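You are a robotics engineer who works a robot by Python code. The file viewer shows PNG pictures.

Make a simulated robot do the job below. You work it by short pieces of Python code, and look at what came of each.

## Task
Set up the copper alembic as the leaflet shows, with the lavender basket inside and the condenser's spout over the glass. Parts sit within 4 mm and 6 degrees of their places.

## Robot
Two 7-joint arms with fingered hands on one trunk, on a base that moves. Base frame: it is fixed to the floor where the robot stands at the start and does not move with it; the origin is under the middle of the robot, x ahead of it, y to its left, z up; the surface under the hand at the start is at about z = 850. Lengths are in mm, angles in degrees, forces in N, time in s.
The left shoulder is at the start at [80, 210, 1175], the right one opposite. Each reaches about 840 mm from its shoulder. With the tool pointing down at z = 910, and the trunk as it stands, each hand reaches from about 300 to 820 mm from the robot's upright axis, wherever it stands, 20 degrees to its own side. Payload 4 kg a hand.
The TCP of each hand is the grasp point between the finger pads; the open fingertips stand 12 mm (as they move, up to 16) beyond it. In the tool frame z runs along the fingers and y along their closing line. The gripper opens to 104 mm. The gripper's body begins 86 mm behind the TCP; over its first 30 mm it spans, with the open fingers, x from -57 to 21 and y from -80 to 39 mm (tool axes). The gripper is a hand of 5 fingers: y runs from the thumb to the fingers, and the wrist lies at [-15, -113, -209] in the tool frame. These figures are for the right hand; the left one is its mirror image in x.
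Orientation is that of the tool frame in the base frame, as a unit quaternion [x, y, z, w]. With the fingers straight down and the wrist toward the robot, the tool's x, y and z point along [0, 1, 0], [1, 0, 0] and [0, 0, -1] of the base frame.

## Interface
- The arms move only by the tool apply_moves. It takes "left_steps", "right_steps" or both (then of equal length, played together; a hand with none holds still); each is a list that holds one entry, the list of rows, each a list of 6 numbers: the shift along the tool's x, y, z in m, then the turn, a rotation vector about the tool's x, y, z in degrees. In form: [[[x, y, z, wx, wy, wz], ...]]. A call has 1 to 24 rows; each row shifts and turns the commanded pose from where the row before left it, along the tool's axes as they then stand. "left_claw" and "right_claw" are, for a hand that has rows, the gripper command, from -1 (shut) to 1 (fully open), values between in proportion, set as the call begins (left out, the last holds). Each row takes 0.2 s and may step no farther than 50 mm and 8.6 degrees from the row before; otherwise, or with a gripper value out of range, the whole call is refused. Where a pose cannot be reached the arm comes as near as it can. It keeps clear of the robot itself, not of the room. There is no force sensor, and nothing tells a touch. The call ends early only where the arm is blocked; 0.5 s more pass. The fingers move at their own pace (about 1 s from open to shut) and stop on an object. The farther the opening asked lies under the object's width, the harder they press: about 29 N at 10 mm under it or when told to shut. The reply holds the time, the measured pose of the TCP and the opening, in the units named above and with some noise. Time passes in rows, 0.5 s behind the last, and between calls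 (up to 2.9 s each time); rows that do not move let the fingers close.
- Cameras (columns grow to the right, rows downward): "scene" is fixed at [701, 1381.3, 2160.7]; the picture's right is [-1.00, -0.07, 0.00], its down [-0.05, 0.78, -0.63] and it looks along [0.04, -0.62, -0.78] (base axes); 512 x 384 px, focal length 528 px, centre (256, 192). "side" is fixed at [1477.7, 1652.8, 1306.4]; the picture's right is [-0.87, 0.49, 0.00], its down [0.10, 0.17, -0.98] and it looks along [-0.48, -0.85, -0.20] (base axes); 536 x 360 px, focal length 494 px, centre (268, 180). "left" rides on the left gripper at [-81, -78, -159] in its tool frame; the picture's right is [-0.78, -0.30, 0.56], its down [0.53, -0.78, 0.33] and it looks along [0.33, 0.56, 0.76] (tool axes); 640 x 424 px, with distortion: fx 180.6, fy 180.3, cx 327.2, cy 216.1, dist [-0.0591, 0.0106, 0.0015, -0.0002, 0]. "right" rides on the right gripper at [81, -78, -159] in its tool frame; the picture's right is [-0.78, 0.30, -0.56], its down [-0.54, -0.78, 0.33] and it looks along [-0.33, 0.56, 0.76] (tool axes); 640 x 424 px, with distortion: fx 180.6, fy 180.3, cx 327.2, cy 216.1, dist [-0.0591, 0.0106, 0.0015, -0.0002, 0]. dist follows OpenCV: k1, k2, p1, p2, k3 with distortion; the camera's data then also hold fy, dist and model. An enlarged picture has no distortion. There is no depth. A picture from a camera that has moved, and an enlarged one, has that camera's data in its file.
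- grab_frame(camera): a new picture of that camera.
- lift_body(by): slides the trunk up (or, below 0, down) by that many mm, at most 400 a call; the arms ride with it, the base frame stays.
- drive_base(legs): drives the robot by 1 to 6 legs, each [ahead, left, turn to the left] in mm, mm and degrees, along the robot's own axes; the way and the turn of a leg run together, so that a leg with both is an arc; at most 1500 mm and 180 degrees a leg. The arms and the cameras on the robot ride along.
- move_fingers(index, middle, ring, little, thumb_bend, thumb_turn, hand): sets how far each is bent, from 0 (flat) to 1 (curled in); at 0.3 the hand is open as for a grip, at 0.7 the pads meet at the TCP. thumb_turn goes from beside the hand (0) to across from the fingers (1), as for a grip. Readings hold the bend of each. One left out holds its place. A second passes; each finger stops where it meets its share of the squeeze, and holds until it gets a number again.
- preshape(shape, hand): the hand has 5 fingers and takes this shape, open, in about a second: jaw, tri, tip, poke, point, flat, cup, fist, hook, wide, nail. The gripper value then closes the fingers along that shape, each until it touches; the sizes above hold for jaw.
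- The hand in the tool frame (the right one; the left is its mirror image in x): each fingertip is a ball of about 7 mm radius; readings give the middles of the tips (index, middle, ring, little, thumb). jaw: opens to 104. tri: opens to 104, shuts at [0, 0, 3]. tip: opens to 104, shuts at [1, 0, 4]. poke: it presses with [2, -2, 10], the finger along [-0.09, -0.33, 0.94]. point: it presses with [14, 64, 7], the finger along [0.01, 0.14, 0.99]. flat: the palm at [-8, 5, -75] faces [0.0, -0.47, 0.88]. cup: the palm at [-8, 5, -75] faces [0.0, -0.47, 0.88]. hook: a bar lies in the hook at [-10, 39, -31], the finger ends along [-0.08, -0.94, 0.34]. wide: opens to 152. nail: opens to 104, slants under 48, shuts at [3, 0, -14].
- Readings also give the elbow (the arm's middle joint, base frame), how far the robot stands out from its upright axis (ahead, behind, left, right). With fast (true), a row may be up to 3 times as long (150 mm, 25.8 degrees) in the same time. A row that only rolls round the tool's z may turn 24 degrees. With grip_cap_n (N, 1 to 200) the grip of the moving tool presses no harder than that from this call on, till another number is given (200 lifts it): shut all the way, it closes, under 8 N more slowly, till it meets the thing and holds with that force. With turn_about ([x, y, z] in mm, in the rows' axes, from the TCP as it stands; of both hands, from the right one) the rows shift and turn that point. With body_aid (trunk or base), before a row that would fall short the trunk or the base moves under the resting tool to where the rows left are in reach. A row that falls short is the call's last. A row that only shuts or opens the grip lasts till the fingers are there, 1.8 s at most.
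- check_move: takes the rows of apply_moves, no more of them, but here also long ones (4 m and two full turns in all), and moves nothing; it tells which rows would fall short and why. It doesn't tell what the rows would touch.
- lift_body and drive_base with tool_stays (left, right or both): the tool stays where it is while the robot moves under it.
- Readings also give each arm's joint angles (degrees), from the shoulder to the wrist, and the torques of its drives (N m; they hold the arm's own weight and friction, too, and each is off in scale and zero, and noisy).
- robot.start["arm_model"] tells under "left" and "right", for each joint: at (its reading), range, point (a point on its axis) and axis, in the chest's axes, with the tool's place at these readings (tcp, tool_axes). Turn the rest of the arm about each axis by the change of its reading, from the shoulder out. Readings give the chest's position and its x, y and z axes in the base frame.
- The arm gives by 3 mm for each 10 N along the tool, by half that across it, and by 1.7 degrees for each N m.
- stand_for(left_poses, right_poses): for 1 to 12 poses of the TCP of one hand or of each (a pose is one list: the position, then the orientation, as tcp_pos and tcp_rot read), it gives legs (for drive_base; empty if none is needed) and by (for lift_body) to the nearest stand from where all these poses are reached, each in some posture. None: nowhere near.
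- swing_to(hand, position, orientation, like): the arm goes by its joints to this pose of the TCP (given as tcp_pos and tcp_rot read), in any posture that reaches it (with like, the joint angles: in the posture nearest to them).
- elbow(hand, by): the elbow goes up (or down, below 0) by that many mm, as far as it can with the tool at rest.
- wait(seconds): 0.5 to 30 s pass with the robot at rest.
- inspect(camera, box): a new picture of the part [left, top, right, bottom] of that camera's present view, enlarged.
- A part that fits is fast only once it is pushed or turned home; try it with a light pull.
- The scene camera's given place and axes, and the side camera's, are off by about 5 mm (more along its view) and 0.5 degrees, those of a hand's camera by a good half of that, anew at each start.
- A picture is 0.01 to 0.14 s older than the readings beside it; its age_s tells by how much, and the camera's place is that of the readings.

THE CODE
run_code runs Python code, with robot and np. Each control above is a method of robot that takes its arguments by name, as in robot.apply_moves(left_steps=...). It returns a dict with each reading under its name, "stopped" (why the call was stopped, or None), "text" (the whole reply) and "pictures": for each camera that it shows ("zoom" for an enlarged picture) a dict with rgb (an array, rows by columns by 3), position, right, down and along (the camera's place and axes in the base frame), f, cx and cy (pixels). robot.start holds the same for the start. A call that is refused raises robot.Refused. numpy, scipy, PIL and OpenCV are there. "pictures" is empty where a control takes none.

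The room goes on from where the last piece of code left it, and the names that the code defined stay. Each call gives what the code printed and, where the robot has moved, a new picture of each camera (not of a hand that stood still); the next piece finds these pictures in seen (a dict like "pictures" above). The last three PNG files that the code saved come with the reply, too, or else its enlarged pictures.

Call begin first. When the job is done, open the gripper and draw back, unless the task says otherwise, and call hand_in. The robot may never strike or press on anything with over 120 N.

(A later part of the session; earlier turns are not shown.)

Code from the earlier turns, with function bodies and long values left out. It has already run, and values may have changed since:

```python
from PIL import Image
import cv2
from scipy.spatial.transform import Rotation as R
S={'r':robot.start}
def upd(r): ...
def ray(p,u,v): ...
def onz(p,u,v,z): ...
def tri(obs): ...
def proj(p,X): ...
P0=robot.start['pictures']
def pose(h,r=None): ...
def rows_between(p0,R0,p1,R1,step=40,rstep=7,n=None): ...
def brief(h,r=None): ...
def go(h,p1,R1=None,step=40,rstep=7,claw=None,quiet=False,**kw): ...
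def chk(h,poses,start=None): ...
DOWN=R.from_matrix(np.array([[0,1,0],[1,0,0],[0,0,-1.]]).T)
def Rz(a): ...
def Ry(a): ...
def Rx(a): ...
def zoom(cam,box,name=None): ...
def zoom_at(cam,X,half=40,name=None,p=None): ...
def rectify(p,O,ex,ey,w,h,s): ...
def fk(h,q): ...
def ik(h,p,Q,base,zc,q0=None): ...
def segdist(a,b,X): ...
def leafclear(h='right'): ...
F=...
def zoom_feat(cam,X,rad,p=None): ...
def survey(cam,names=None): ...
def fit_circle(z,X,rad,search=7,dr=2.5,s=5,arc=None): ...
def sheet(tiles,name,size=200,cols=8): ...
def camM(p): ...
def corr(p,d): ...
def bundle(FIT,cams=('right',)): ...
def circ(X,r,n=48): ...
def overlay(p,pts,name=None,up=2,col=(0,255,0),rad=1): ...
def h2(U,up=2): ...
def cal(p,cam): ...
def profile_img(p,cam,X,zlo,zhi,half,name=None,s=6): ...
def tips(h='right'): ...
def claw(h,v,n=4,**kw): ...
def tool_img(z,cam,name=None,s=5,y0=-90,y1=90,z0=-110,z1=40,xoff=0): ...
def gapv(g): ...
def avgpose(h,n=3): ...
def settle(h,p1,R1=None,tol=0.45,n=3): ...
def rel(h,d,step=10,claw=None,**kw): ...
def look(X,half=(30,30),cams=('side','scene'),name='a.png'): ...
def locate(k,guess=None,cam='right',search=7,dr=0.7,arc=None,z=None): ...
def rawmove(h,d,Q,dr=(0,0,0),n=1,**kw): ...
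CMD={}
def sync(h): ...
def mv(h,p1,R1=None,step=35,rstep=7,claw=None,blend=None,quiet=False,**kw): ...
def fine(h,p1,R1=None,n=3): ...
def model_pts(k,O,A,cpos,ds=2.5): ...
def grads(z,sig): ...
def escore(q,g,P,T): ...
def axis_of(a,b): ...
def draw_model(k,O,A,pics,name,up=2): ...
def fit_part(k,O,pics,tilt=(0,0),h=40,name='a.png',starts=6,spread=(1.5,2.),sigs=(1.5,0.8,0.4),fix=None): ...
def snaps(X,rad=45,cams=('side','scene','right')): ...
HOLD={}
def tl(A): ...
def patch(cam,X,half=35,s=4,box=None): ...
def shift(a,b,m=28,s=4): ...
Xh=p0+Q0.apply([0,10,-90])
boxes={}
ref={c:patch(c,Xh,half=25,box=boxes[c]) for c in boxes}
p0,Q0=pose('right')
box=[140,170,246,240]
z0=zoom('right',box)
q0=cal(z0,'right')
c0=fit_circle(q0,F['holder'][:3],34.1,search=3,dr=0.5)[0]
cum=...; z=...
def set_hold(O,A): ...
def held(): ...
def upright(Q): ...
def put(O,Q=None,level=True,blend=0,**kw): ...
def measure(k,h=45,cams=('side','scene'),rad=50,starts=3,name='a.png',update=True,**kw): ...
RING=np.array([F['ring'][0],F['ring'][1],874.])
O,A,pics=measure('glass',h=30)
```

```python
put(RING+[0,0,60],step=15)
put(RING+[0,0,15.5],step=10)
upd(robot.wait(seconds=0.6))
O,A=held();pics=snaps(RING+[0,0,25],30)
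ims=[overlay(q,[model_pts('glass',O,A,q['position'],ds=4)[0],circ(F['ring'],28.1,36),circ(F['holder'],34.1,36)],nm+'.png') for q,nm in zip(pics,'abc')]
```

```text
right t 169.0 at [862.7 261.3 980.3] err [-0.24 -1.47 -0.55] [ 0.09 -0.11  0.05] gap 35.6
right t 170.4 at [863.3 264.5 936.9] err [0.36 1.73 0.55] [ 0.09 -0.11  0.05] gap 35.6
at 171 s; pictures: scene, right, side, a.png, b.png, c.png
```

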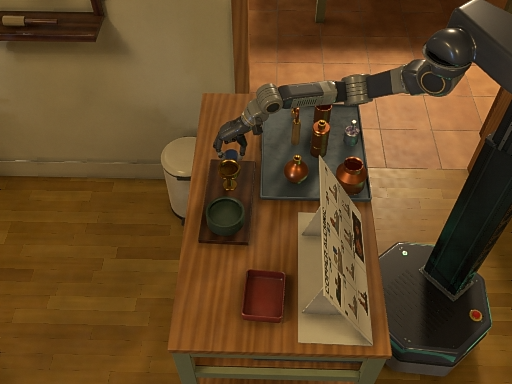

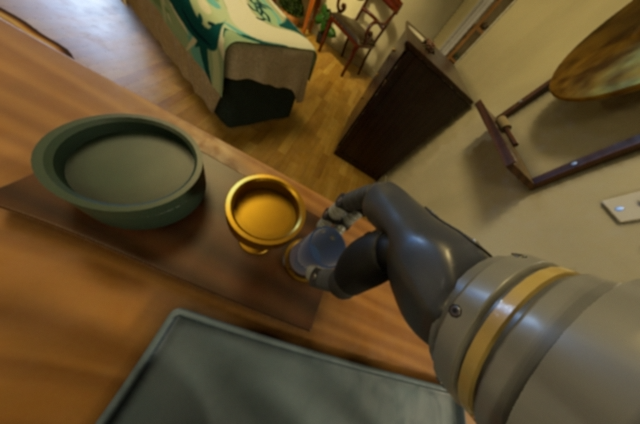

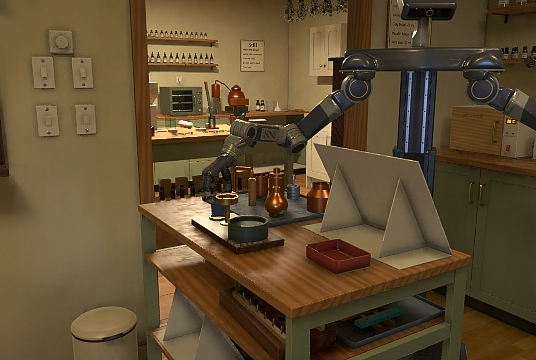

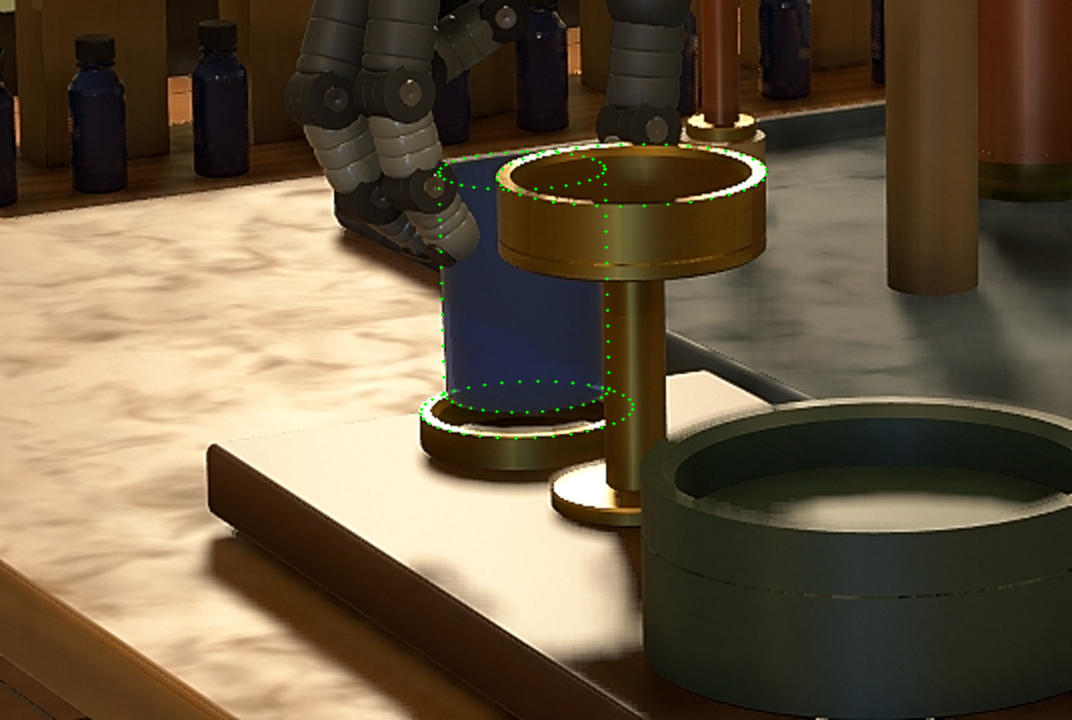

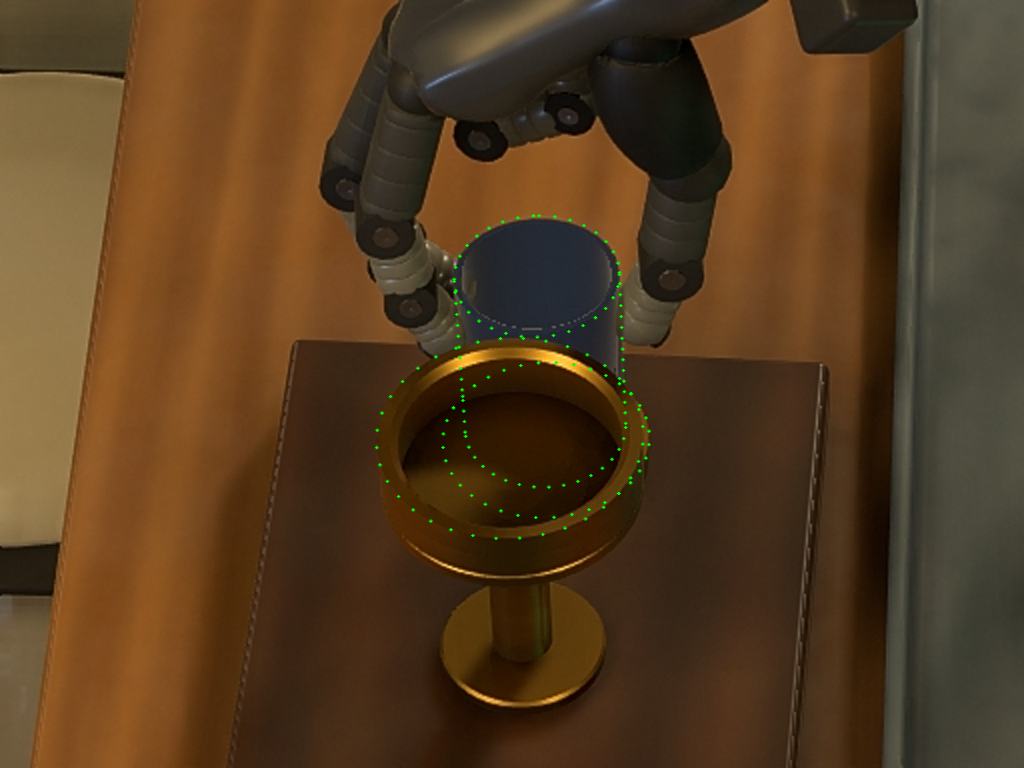

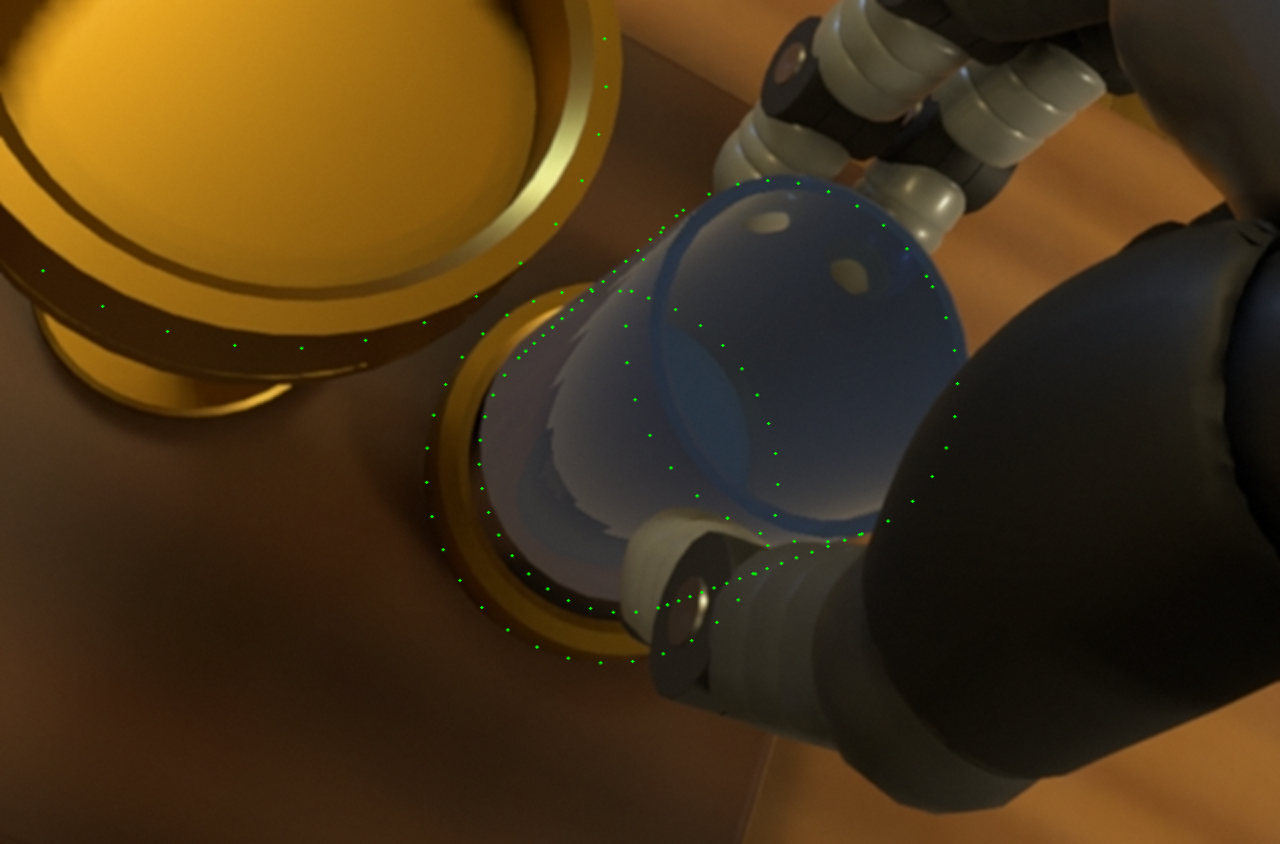

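```python
put(RING+[0,0,5],step=3)
put(RING+[0,0,0],step=2)
upd(robot.wait(seconds=0.6));tips()
O,A=held();pics=snaps(RING+[0,0,25],30)
ims=[overlay(q,[model_pts('glass',O,A,q['position'],ds=4)[0],circ(F['ring'],28.1,36)],nm+'.png') for q,nm in zip(pics[::2],'ab')]
```

```text
right t 172.2 at [864.1 263.3 926.8] err [1.16 0.53 0.95] [ 0.09 -0.11  0.05] gap 35.6
right t 173.2 at [861.9 264.1 923.3] err [-1.04  1.33  2.45] [ 0.01 -0.36  0.11] gap 36.1
gap 35.9 bend [0.56, 0.56, 1.0, 1.0, 0.56, 1.0] tips [[9.6, 24.8, 3.7], [-8.9, 23.6, 4.5], [-24.8, -3.5, -65.7], [-37.4, -5.2, -70.6], [0.0, -25.5, 2.8]]
at 174 s; pictures: scene, right, side, a.png, b.png
```

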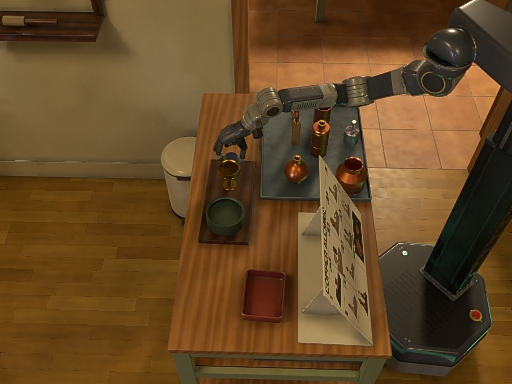

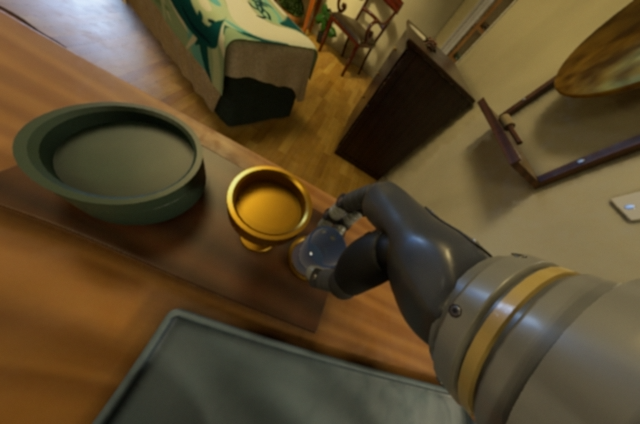

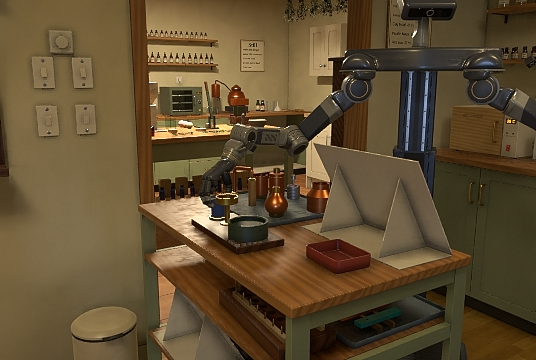

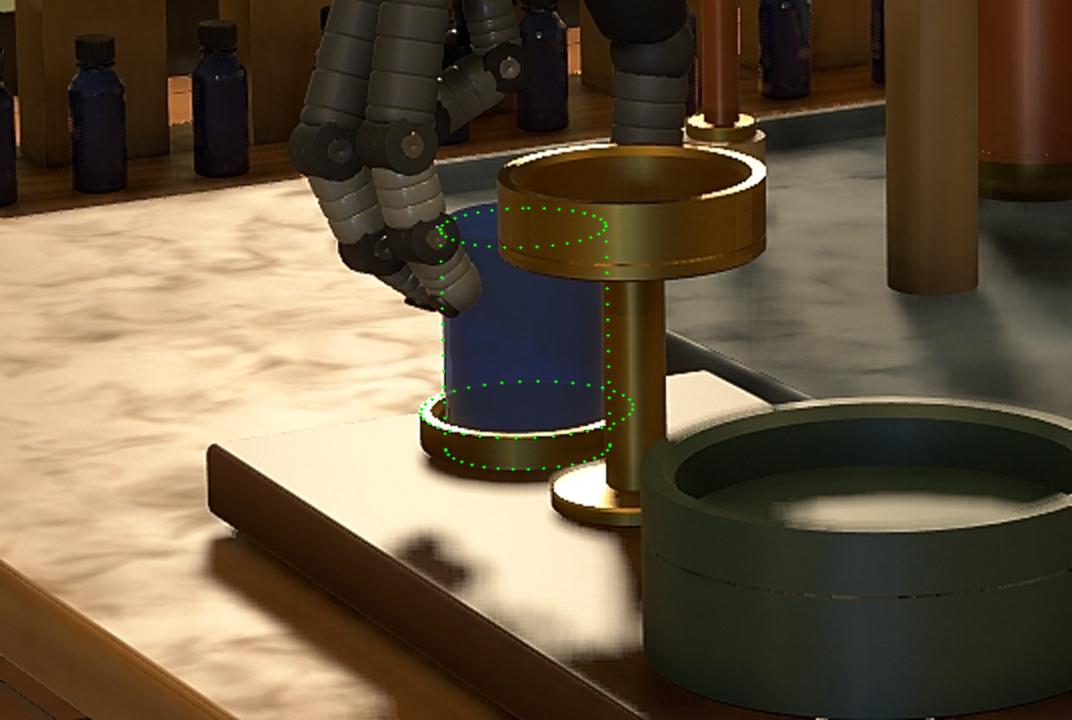

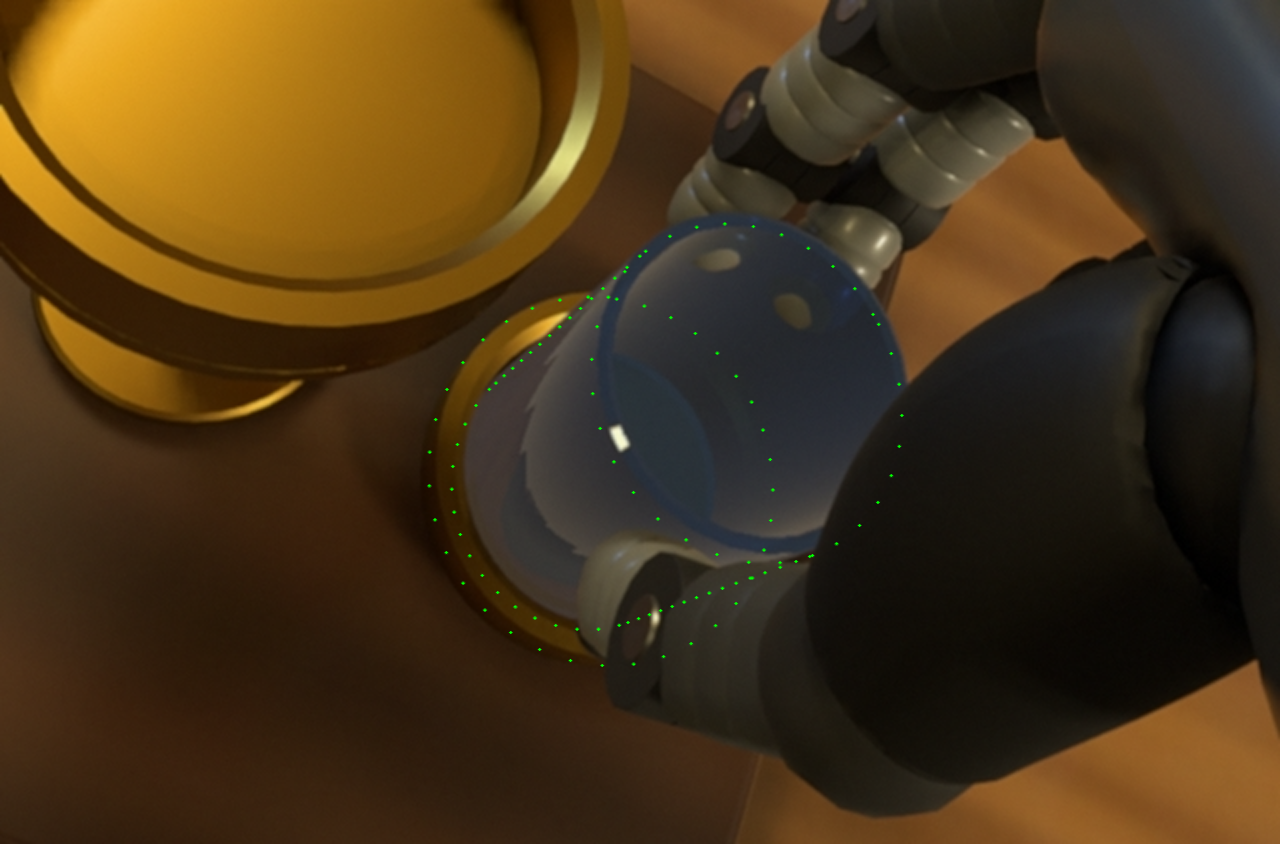

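```python
put(RING+[0,0,1.0],step=2)
claw('right',gapv(48),n=4);claw('right',gapv(62),n=3);tips()
p,Q=CMD['right']
mv('right',p+[0,-2,40],step=8,blend=0)
mv('right',p+[0,-20,140],step=25,blend=0.2)
upd(robot.wait(seconds=0.6))
pics=snaps(RING+[0,0,30],40)
O,A=fit_part('glass',RING+[0,0,1],pics,h=30,starts=2)
```

```text
right t 174.1 at [861.7 264.  923.4] err [-1.24  1.23  1.55] [-0.07 -0.28  0.12] gap 35.9
gap 60.3 bend [0.46, 0.47, 0.95, 0.96, 0.47, 1.0] tips [[8.7, 38.0, 3.9], [-7.6, 37.9, 4.5], [-24.5, -7.4, -54.8], [-35.7, -7.6, -61.9], [0.6, -38.5, 2.5]]
right t 178.7 at [862.7 259.7 963.3] err [-0.24 -1.07  1.45] [ 0.25 -0.28  0.12] gap 60.3
right t 180.2 at [ 862.3  242.1 1063.6] err [-0.64 -0.67  1.75] [ 0.25 -0.28  0.12] gap 60.3
glass bottom [862.86 263.21 876.19] tilt [-0.15  0.11] scores [np.float64(2.207), np.float64(2.204)] 2nd [ 0.01  0.02 -0.04 -0.08  0.04]
at 181 s; pictures: scene, right, side, a.png
```

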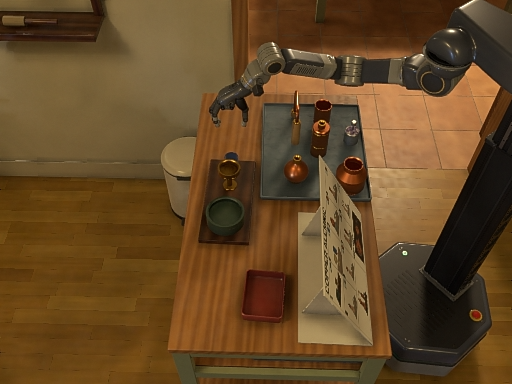

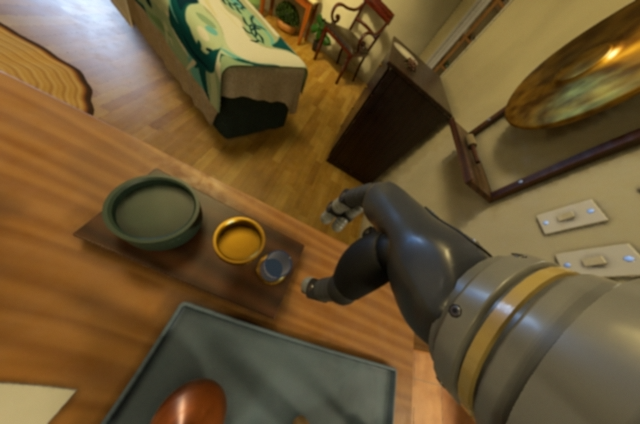

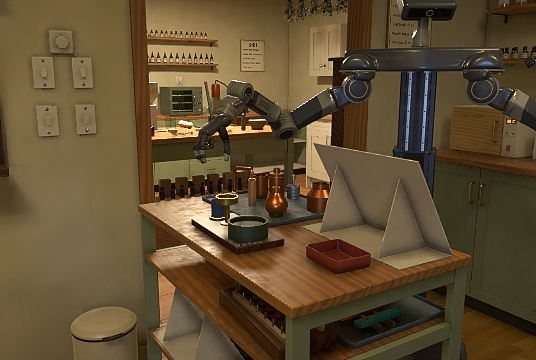

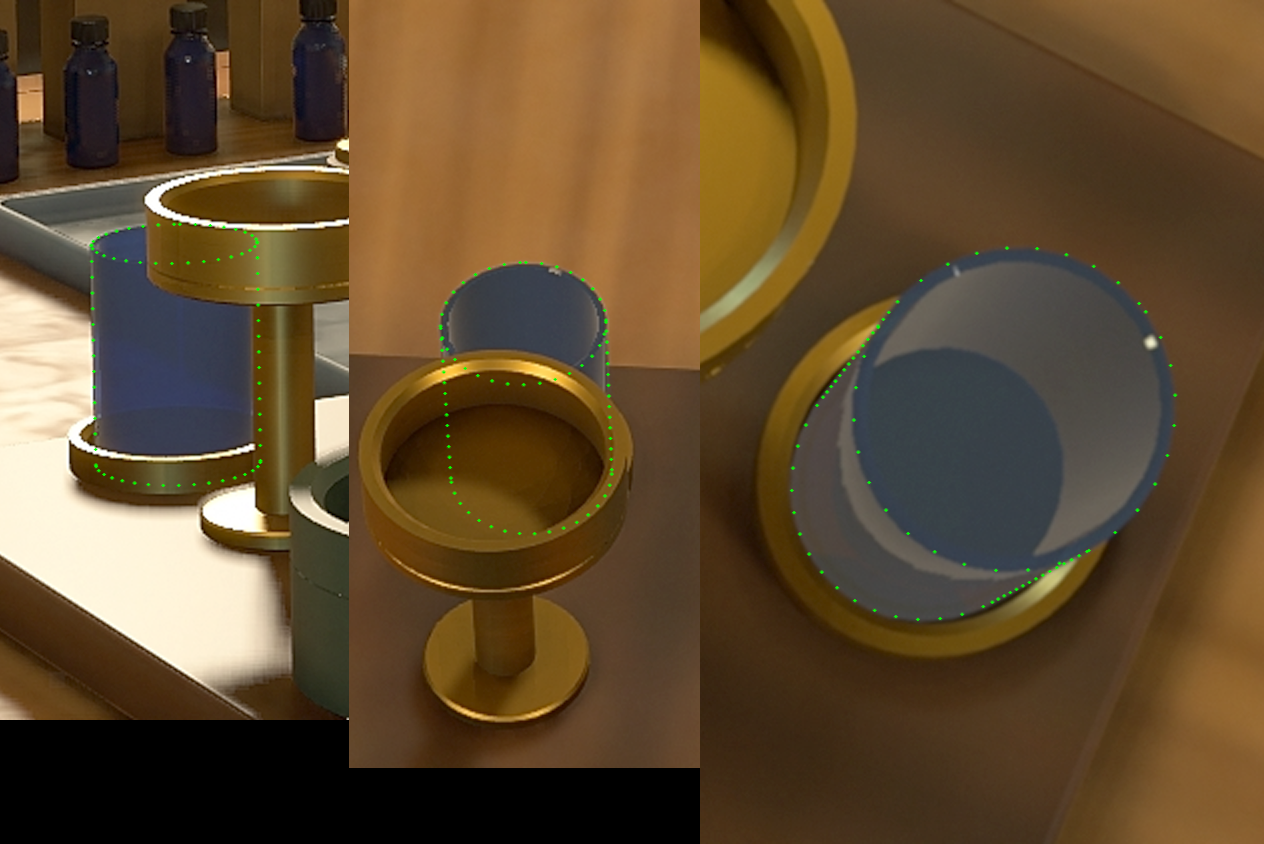

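```python
mv('right',[760,210,1085],Rz(10)*DOWN)
r=upd(robot.lift_body(by=140,tool_stays='right'));brief('right');sync('right');leafclear()
QT=Rz(15)*DOWN
print(chk('right',[([600,230,1075],QT),([482,283,1030],QT),([482,283,948],QT)]))
mv('right',[600,230,1075],QT,claw=gapv(80));leafclear()
mv('right',[482,283,1030],QT);leafclear()
mv('right',[482,283,990],QT,step=12);leafclear()
upd(robot.wait(seconds=2))
c,im=locate('pot');c2,im2=locate('pot',cam='scene');sheet([('r',im),('s',im2)],'a.png',300,2)
```

```text
right t 182.0 at [ 759.6  207.5 1083.6] err [-0.4 -2.5 -1.4] [ 0.07  0.09 -0.02] gap 60.2
right t 184.6 pos [ 760.3  209.4 1084.8] rot [0.643, 0.766, 0.0, -0.001] gap 60.2 stopped None J [98.4, 44.8, -70.2, 94.0, 35.8, -70.6, 13.0]
elbow [ 392.2   51.8 1194.7] wrist [ 651.93  174.78 1293.92] forearm axis to leaflet 290 hand axis 239 cam 191
every row is in reach
right fingertips at the last pose, as now bent (base frame): [[517.0, 301.0, 944.0], [521.0, 285.0, 944.0], [482.0, 257.0, 1003.0], [484.0, 246.0, 1010.0], [445.0, 272.0, 945.0]]
right t 186.2 at [ 599.8  228.8 1074.8] err [-0.2 -1.2 -0.2] [-0.25  0.05 -0.21] gap 80.1
elbow [ 258.1  268.9 1121.1] wrist [ 494.55  186.36 1284.08] forearm axis to leaflet 283 hand axis 170 cam 188
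right t 188.1 at [ 481.9  282.8 1030.2] err [-0.1 -0.2  0.2] [ 0.02 -0.16  0.27] gap 80.1
elbow [ 111.1  375.1 1225.6] wrist [ 376.26  238.48 1238.89] forearm axis to leaflet 301 hand axis 128 cam 231
right t 189.4 at [481.5 284.9 990.5] err [-0.5  1.9  0.5] [ 0.02 -0.16  0.27] gap 80.1
elbow [ 107.4  373.7 1223.9] wrist [ 375.86  240.58 1199.19] forearm axis to leaflet 284 hand axis 118 cam 211
pot right [484.03 282.84 954.96] r 29.1 score 0.84
pot scene [482.79 283.47 954.96] r 28.56 score 1.2
at 191 s; pictures: scene, right, left, side, a.png
```

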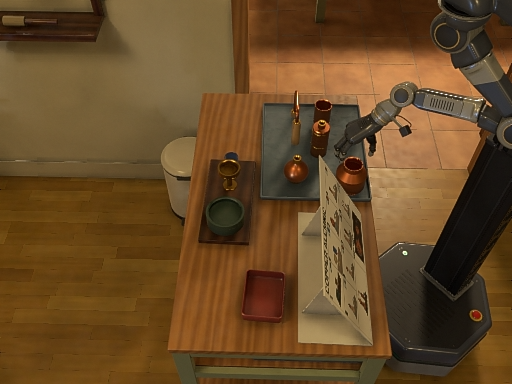

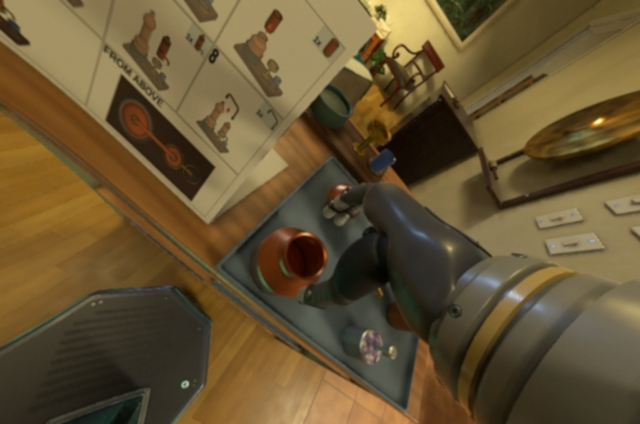

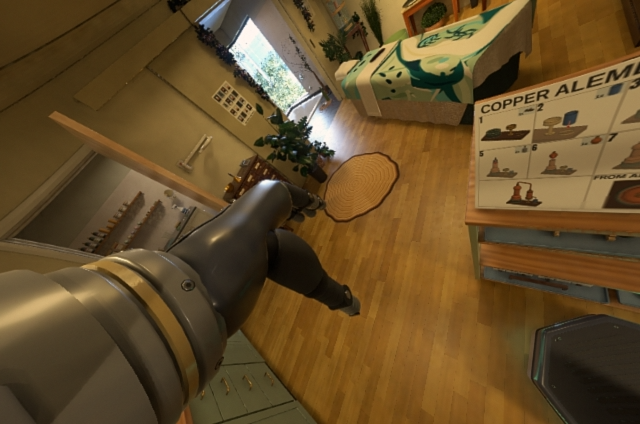

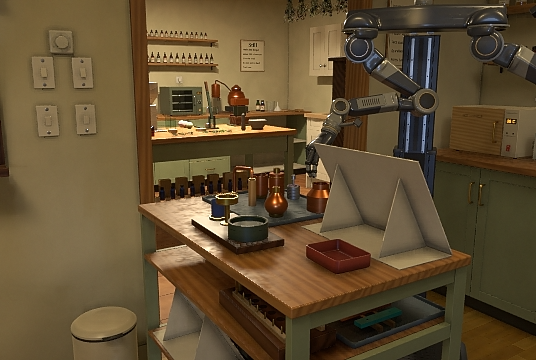

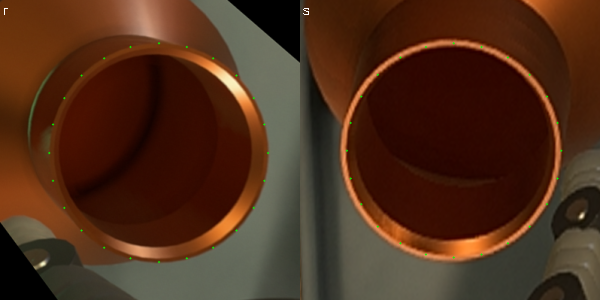

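```python
G=np.array([482.5,283.4,947.0])
mv('right',G+[0,0,22],QT,step=10,blend=0.3)
mv('right',G,QT,step=7,blend=0.2)
claw('right',gapv(64),n=3,grip_cap_n=25);tips()
claw('right',-1,n=5,grip_cap_n=25);tips();brief('right')
set_hold([482.5,283.4,858.5],[0,0,1])
T0=np.array(S['r']['right_joint torques'])
mv('right',G+[0,0,18],QT,step=4,blend=0);tips();print(np.array(S['r']['right_joint torques'])-T0)
O,A,pics=measure('pot',h=70,rad=55,starts=2)
z=zoom('right',[250,180,390,310],'b.png')
```

```text
right t 192.3 at [482.8 284.  969.4] err [0.3 0.6 0.4] [-0.16 -0.02 -0.21] gap 80.1
right t 193.4 at [483.4 283.6 946.5] err [ 0.9  0.2 -0.5] [-0.16 -0.02 -0.21] gap 80.1
gap 65.3 bend [0.46, 0.45, 0.95, 0.96, 0.44, 0.99] tips [[7.4, 37.3, 3.9], [-8.5, 38.6, 3.9], [-24.5, -7.4, -54.8], [-35.7, -7.6, -61.9], [-0.3, -41.0, 2.6]]
gap 45.6 bend [0.51, 0.51, 1.0, 1.0, 0.55, 1.0] tips [[9.3, 30.4, 4.0], [-8.3, 31.9, 4.5], [-24.4, -6.0, -64.7], [-36.0, -7.9, -68.8], [1.5, -33.4, 2.3]]
right t 197.1 pos [481.9 283.3 946.4] rot [0.61, 0.792, -0.001, 0.001] gap 45.6 stopped None J [80.5, -45.3, -13.9, 119.0, 20.6, -49.2, -55.2]
in tool [ 0.06 -0.18 88.4 ] [-0.001, -0.0, -1.0]
right t 198.5 at [482.  283.2 965.4] err [-0.5 -0.2  0.4] [-0.16 -0.02 -0.21] gap 45.4
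gap 45.4 bend [0.51, 0.51, 1.0, 1.0, 0.55, 1.0] tips [[8.8, 31.6, 3.8], [-9.1, 31.2, 3.7], [-24.8, -4.7, -65.4], [-36.3, -4.5, -70.8], [1.5, -33.4, 2.3]]
[-0.84 -0.4  -0.54  1.52  0.52 -0.15  0.04]
predicted [482.31 283.41 876.6 ] [ 0.   -0.03]
pot bottom [482.02 283.34 875.49] tilt [-0.41 -0.96] scores [np.float64(1.822), np.float64(1.822)] 2nd [ 0.04  0.01  0.    0.01 -0.01]
in tool [ 0.07 -0.48 89.51] [-0.014, -0.011, -1.0]
at 199 s; pictures: scene, right, side, a.png, b.png
```

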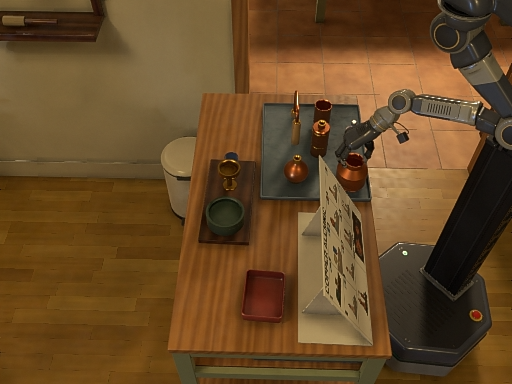

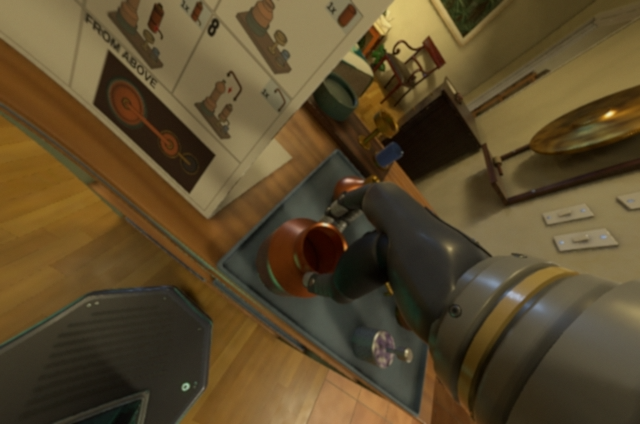

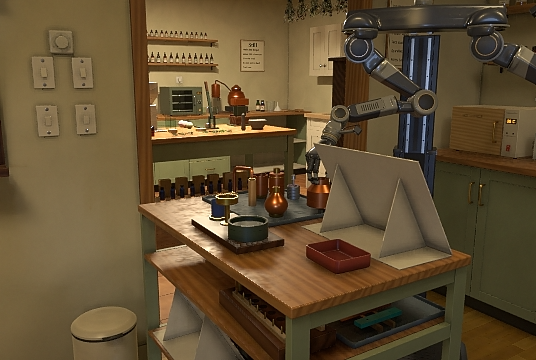

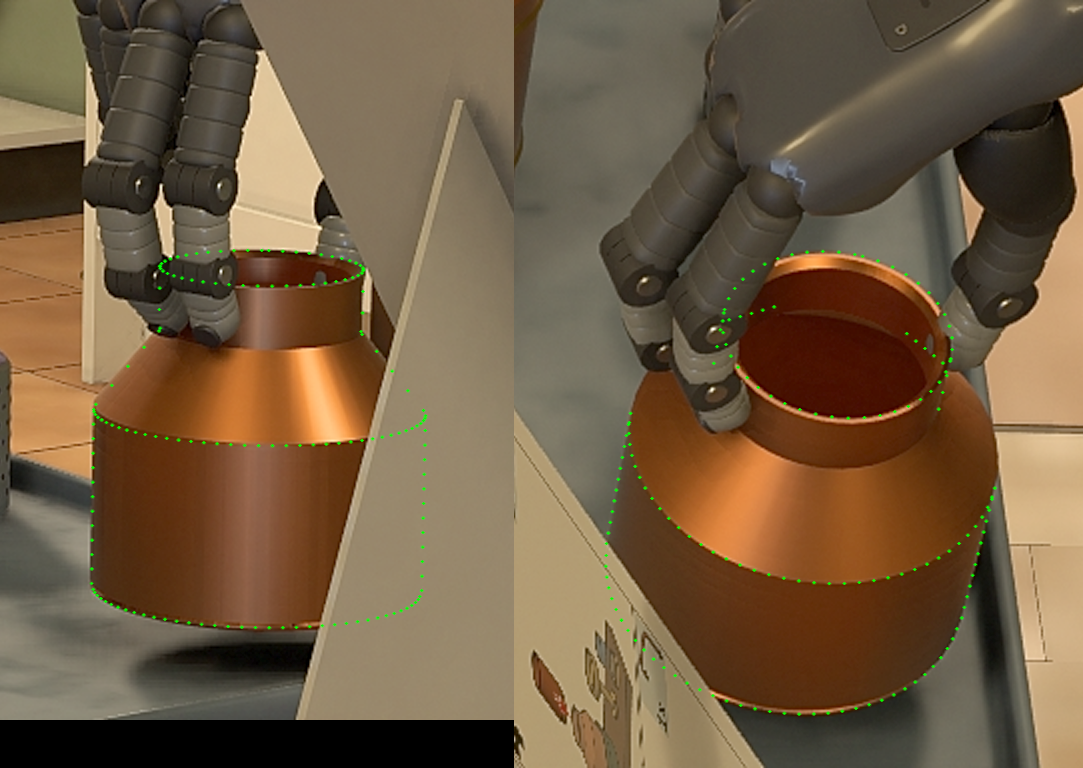

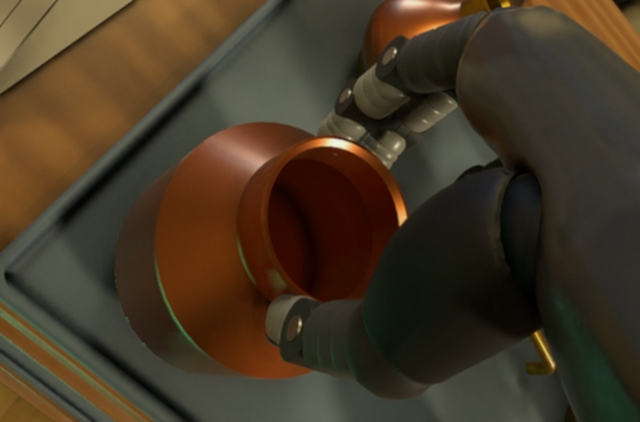

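```python
HEAT=np.array([F['heater'][0],F['heater'][1],904.])
put([490,275,1005],step=20,blend=0.2);leafclear()
put([640,260,1005],step=25,blend=0.3);leafclear()
put([800,330,1005],Rz(15)*CMD['right'][1],step=25,blend=0.3);leafclear();tips()
r=upd(robot.elbow(hand='right',by=50));brief('right');leafclear()
put([850,440,1000],Rz(5)*CMD['right'][1],step=20,blend=0.3);leafclear();tips()
```

```text
right t 201.0 at [ 492.6  277.3 1093. ] err [ 1.48  0.74 -1.49] [ 0.03 -0.12 -0.3 ] gap 45.0
elbow [ 139.2  361.7 1190.8] wrist [ 388.16  237.53 1303.2 ] forearm axis to leaflet 326 hand axis 145 cam 251
right t 203.4 at [ 641.4  260.2 1091.7] err [ 0.28 -1.36 -2.79] [ 0.09 -0.03 -0.15] gap 44.3
elbow [ 299.1  208.2 1114.9] wrist [ 537.36  220.02 1302.02] forearm axis to leaflet 259 hand axis 145 cam 165
right t 205.4 at [ 800.   331.9 1093.3] err [-0.68  0.1  -1.19] [0.13 0.12 0.1 ] gap 44.0
elbow [ 458.7  153.2 1179.2] wrist [ 710.59  265.74 1303.78] forearm axis to leaflet 225 hand axis 198 cam 169
gap 44.0 bend [0.51, 0.5, 1.0, 1.0, 0.55, 1.0] tips [[9.0, 31.1, 4.4], [-9.1, 31.2, 3.7], [-24.6, -3.3, -64.8], [-36.3, -4.5, -70.8], [0.5, -33.2, 3.1]]
right t 206.5 pos [ 800.6  332.  1091.8] rot [0.501, 0.866, -0.009, 0.003] gap 44.0 stopped None J [76.6, 53.2, -67.4, 81.2, 45.1, -66.1, 5.3]
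elbow [ 481.    84.5 1228.6] wrist [ 710.92  266.57 1302.4 ] forearm axis to leaflet 249 hand axis 198 cam 168
right t 209.0 at [ 850.4  442.4 1087.4] err [-0.12  0.55 -2.09] [ 0.12 -0.09  0.05] gap 43.9
elbow [ 542.   164.7 1260.1] wrist [ 766.27  368.71 1297.56] forearm axis to leaflet 215 hand axis 222 cam 193
gap 43.9 bend [0.51, 0.51, 1.0, 1.0, 0.55, 1.0] tips [[9.0, 31.1, 4.4], [-9.1, 31.2, 3.7], [-24.6, -3.3, -64.8], [-36.3, -4.5, -70.8], [1.7, -32.5, 2.2]]
at 209 s; pictures: scene, right, side
```

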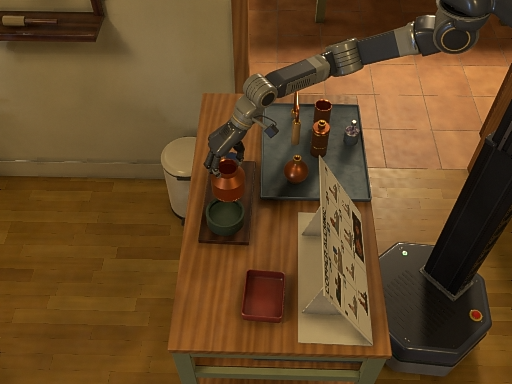

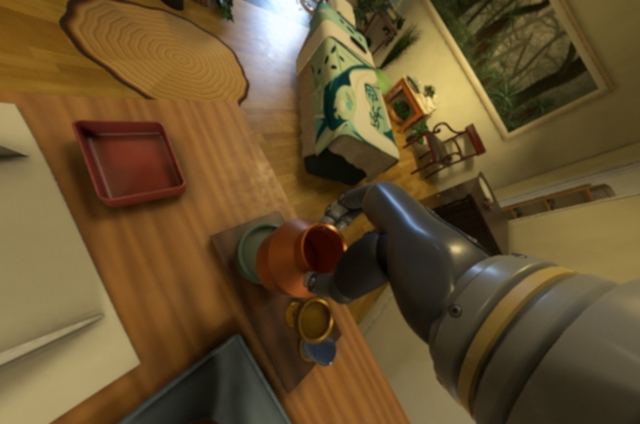

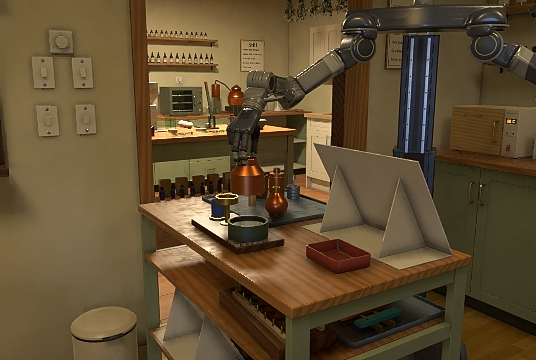

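```python
put(HEAT+[0,0,80],step=15,blend=0.3)
put(HEAT+[0,0,32],step=12,blend=0.2);leafclear()
O,A,pics=measure('pot',h=60,rad=62,starts=2)
ims=[overlay(q,[circ(F['heater'],57.1,36)],up=1) for q in pics]
Image.fromarray(np.hstack([ims[0],ims[1][:360]])).save('b.png')
```

```text
right t 210.0 at [ 863.4  468.1 1071.7] err [ 1.31  0.38 -1.79] [-0.08  0.02  0.29] gap 43.9
right t 211.3 at [ 860.9  468.5 1024.3] err [-1.19  0.78 -1.19] [0.07 0.07 0.2 ] gap 43.8
elbow [ 543.   195.6 1250.3] wrist [ 777.68  394.62 1234.75] forearm axis to leaflet 173 hand axis 210 cam 167
predicted [861.31 466.05 935.76] [ 0.01 -0.01]
pot bottom [859.62 467.41 934.74] tilt [ 0.94 -1.25] scores [np.float64(1.85), np.float64(1.848)] 2nd [ 0.04  0.05  0.06  0.03 -0.02]
in tool [ 2.17 -1.07 90.51] [-0.041, -0.01, -0.999]
at 212 s; pictures: scene, right, side, a.png, b.png
```

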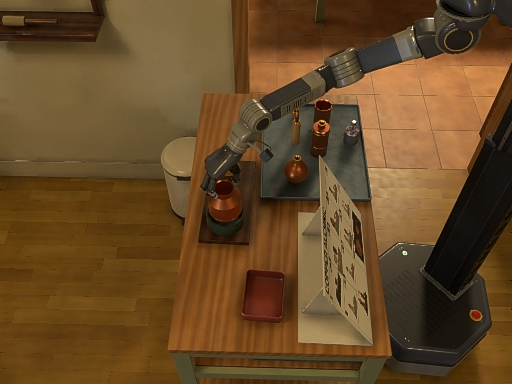

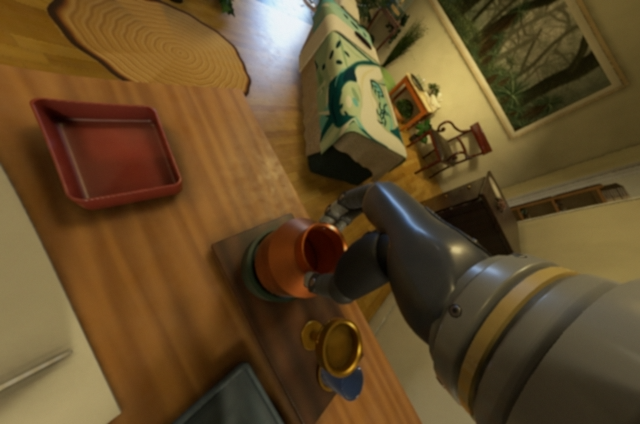

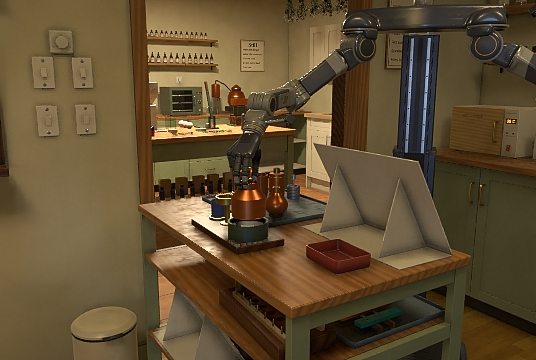

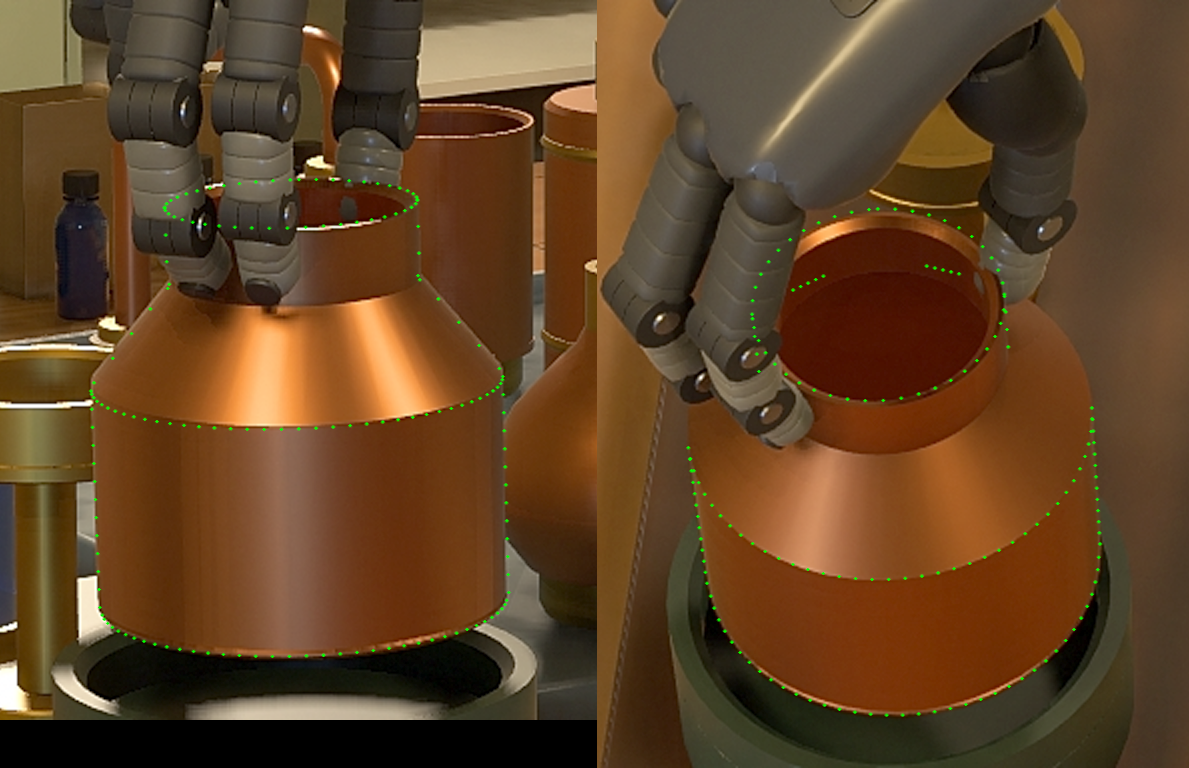

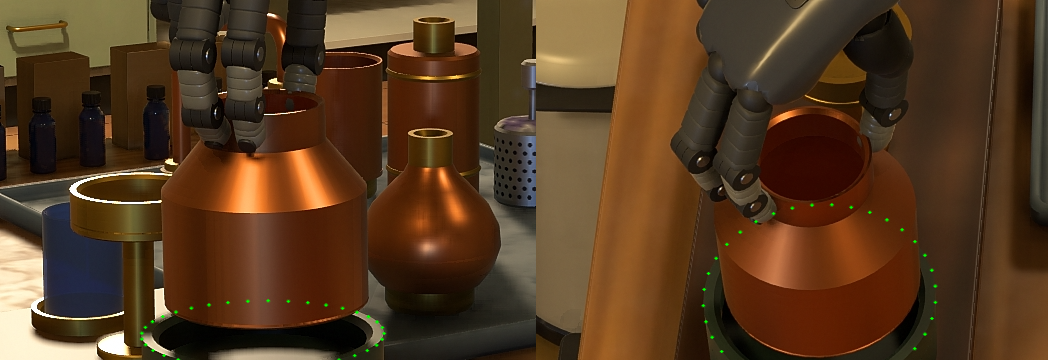

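```python
put(HEAT+[0,0,22],step=5)
O,A,pics=measure('pot',h=60,rad=62,starts=2,name='b.png')
if np.linalg.norm(O[:2]-HEAT[:2])<1.6 and np.linalg.norm(tl(A))<1.5:
    put(HEAT+[0,0,19],step=3)
    put(HEAT+[0,0,6],step=3)
    put(HEAT+[0,0,0.5],step=2);tips()
    O,A,pics=measure('pot',h=60,rad=62,starts=2,update=False)
```

```text
right t 212.6 at [ 861.8  467.8 1014.5] err [-0.52 -0.51 -2.01] [-0.09  0.04  0.02] gap 43.8
predicted [861.57 465.87 926.  ] [-0.  0.]
pot bottom [861.49 466.82 925.24] tilt [ 0.03 -0.52] scores [np.float64(1.916), np.float64(1.912)] 2nd [0.07 0.07 0.07 0.15 0.14]
in tool [ 3.03 -0.58 91.23] [-0.049, -0.015, -0.999]
right t 213.8 at [ 861.1  468.5 1012.5] err [-1.26  0.32 -1.75] [0.12 0.22 0.01] gap 44.1
right t 215.0 at [862.  468.  999.6] err [-0.36 -0.18 -1.65] [0.12 0.22 0.01] gap 44.1
right t 216.0 at [860.5 467.2 996.2] err [-1.86 -0.98  0.45] [ 0.11 -0.03  0.12] gap 44.1
gap 44.1 bend [0.51, 0.5, 1.0, 1.0, 0.55, 1.0] tips [[7.8, 31.2, 3.8], [-9.0, 33.0, 4.4], [-24.6, -3.3, -64.8], [-36.3, -4.5, -70.8], [-1.5, -32.8, 3.0]]
predicted [861.57 465.87 904.5 ] [-0. -0.]
pot bottom [861.3  464.97 906.46] tilt [0.05 0.36] scores [np.float64(1.354), np.float64(1.35)] 2nd [-0.02 -0.24 -0.27 -0.08 -0.38]
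at 217 s; pictures: scene, right, side, b.png, a.png
```

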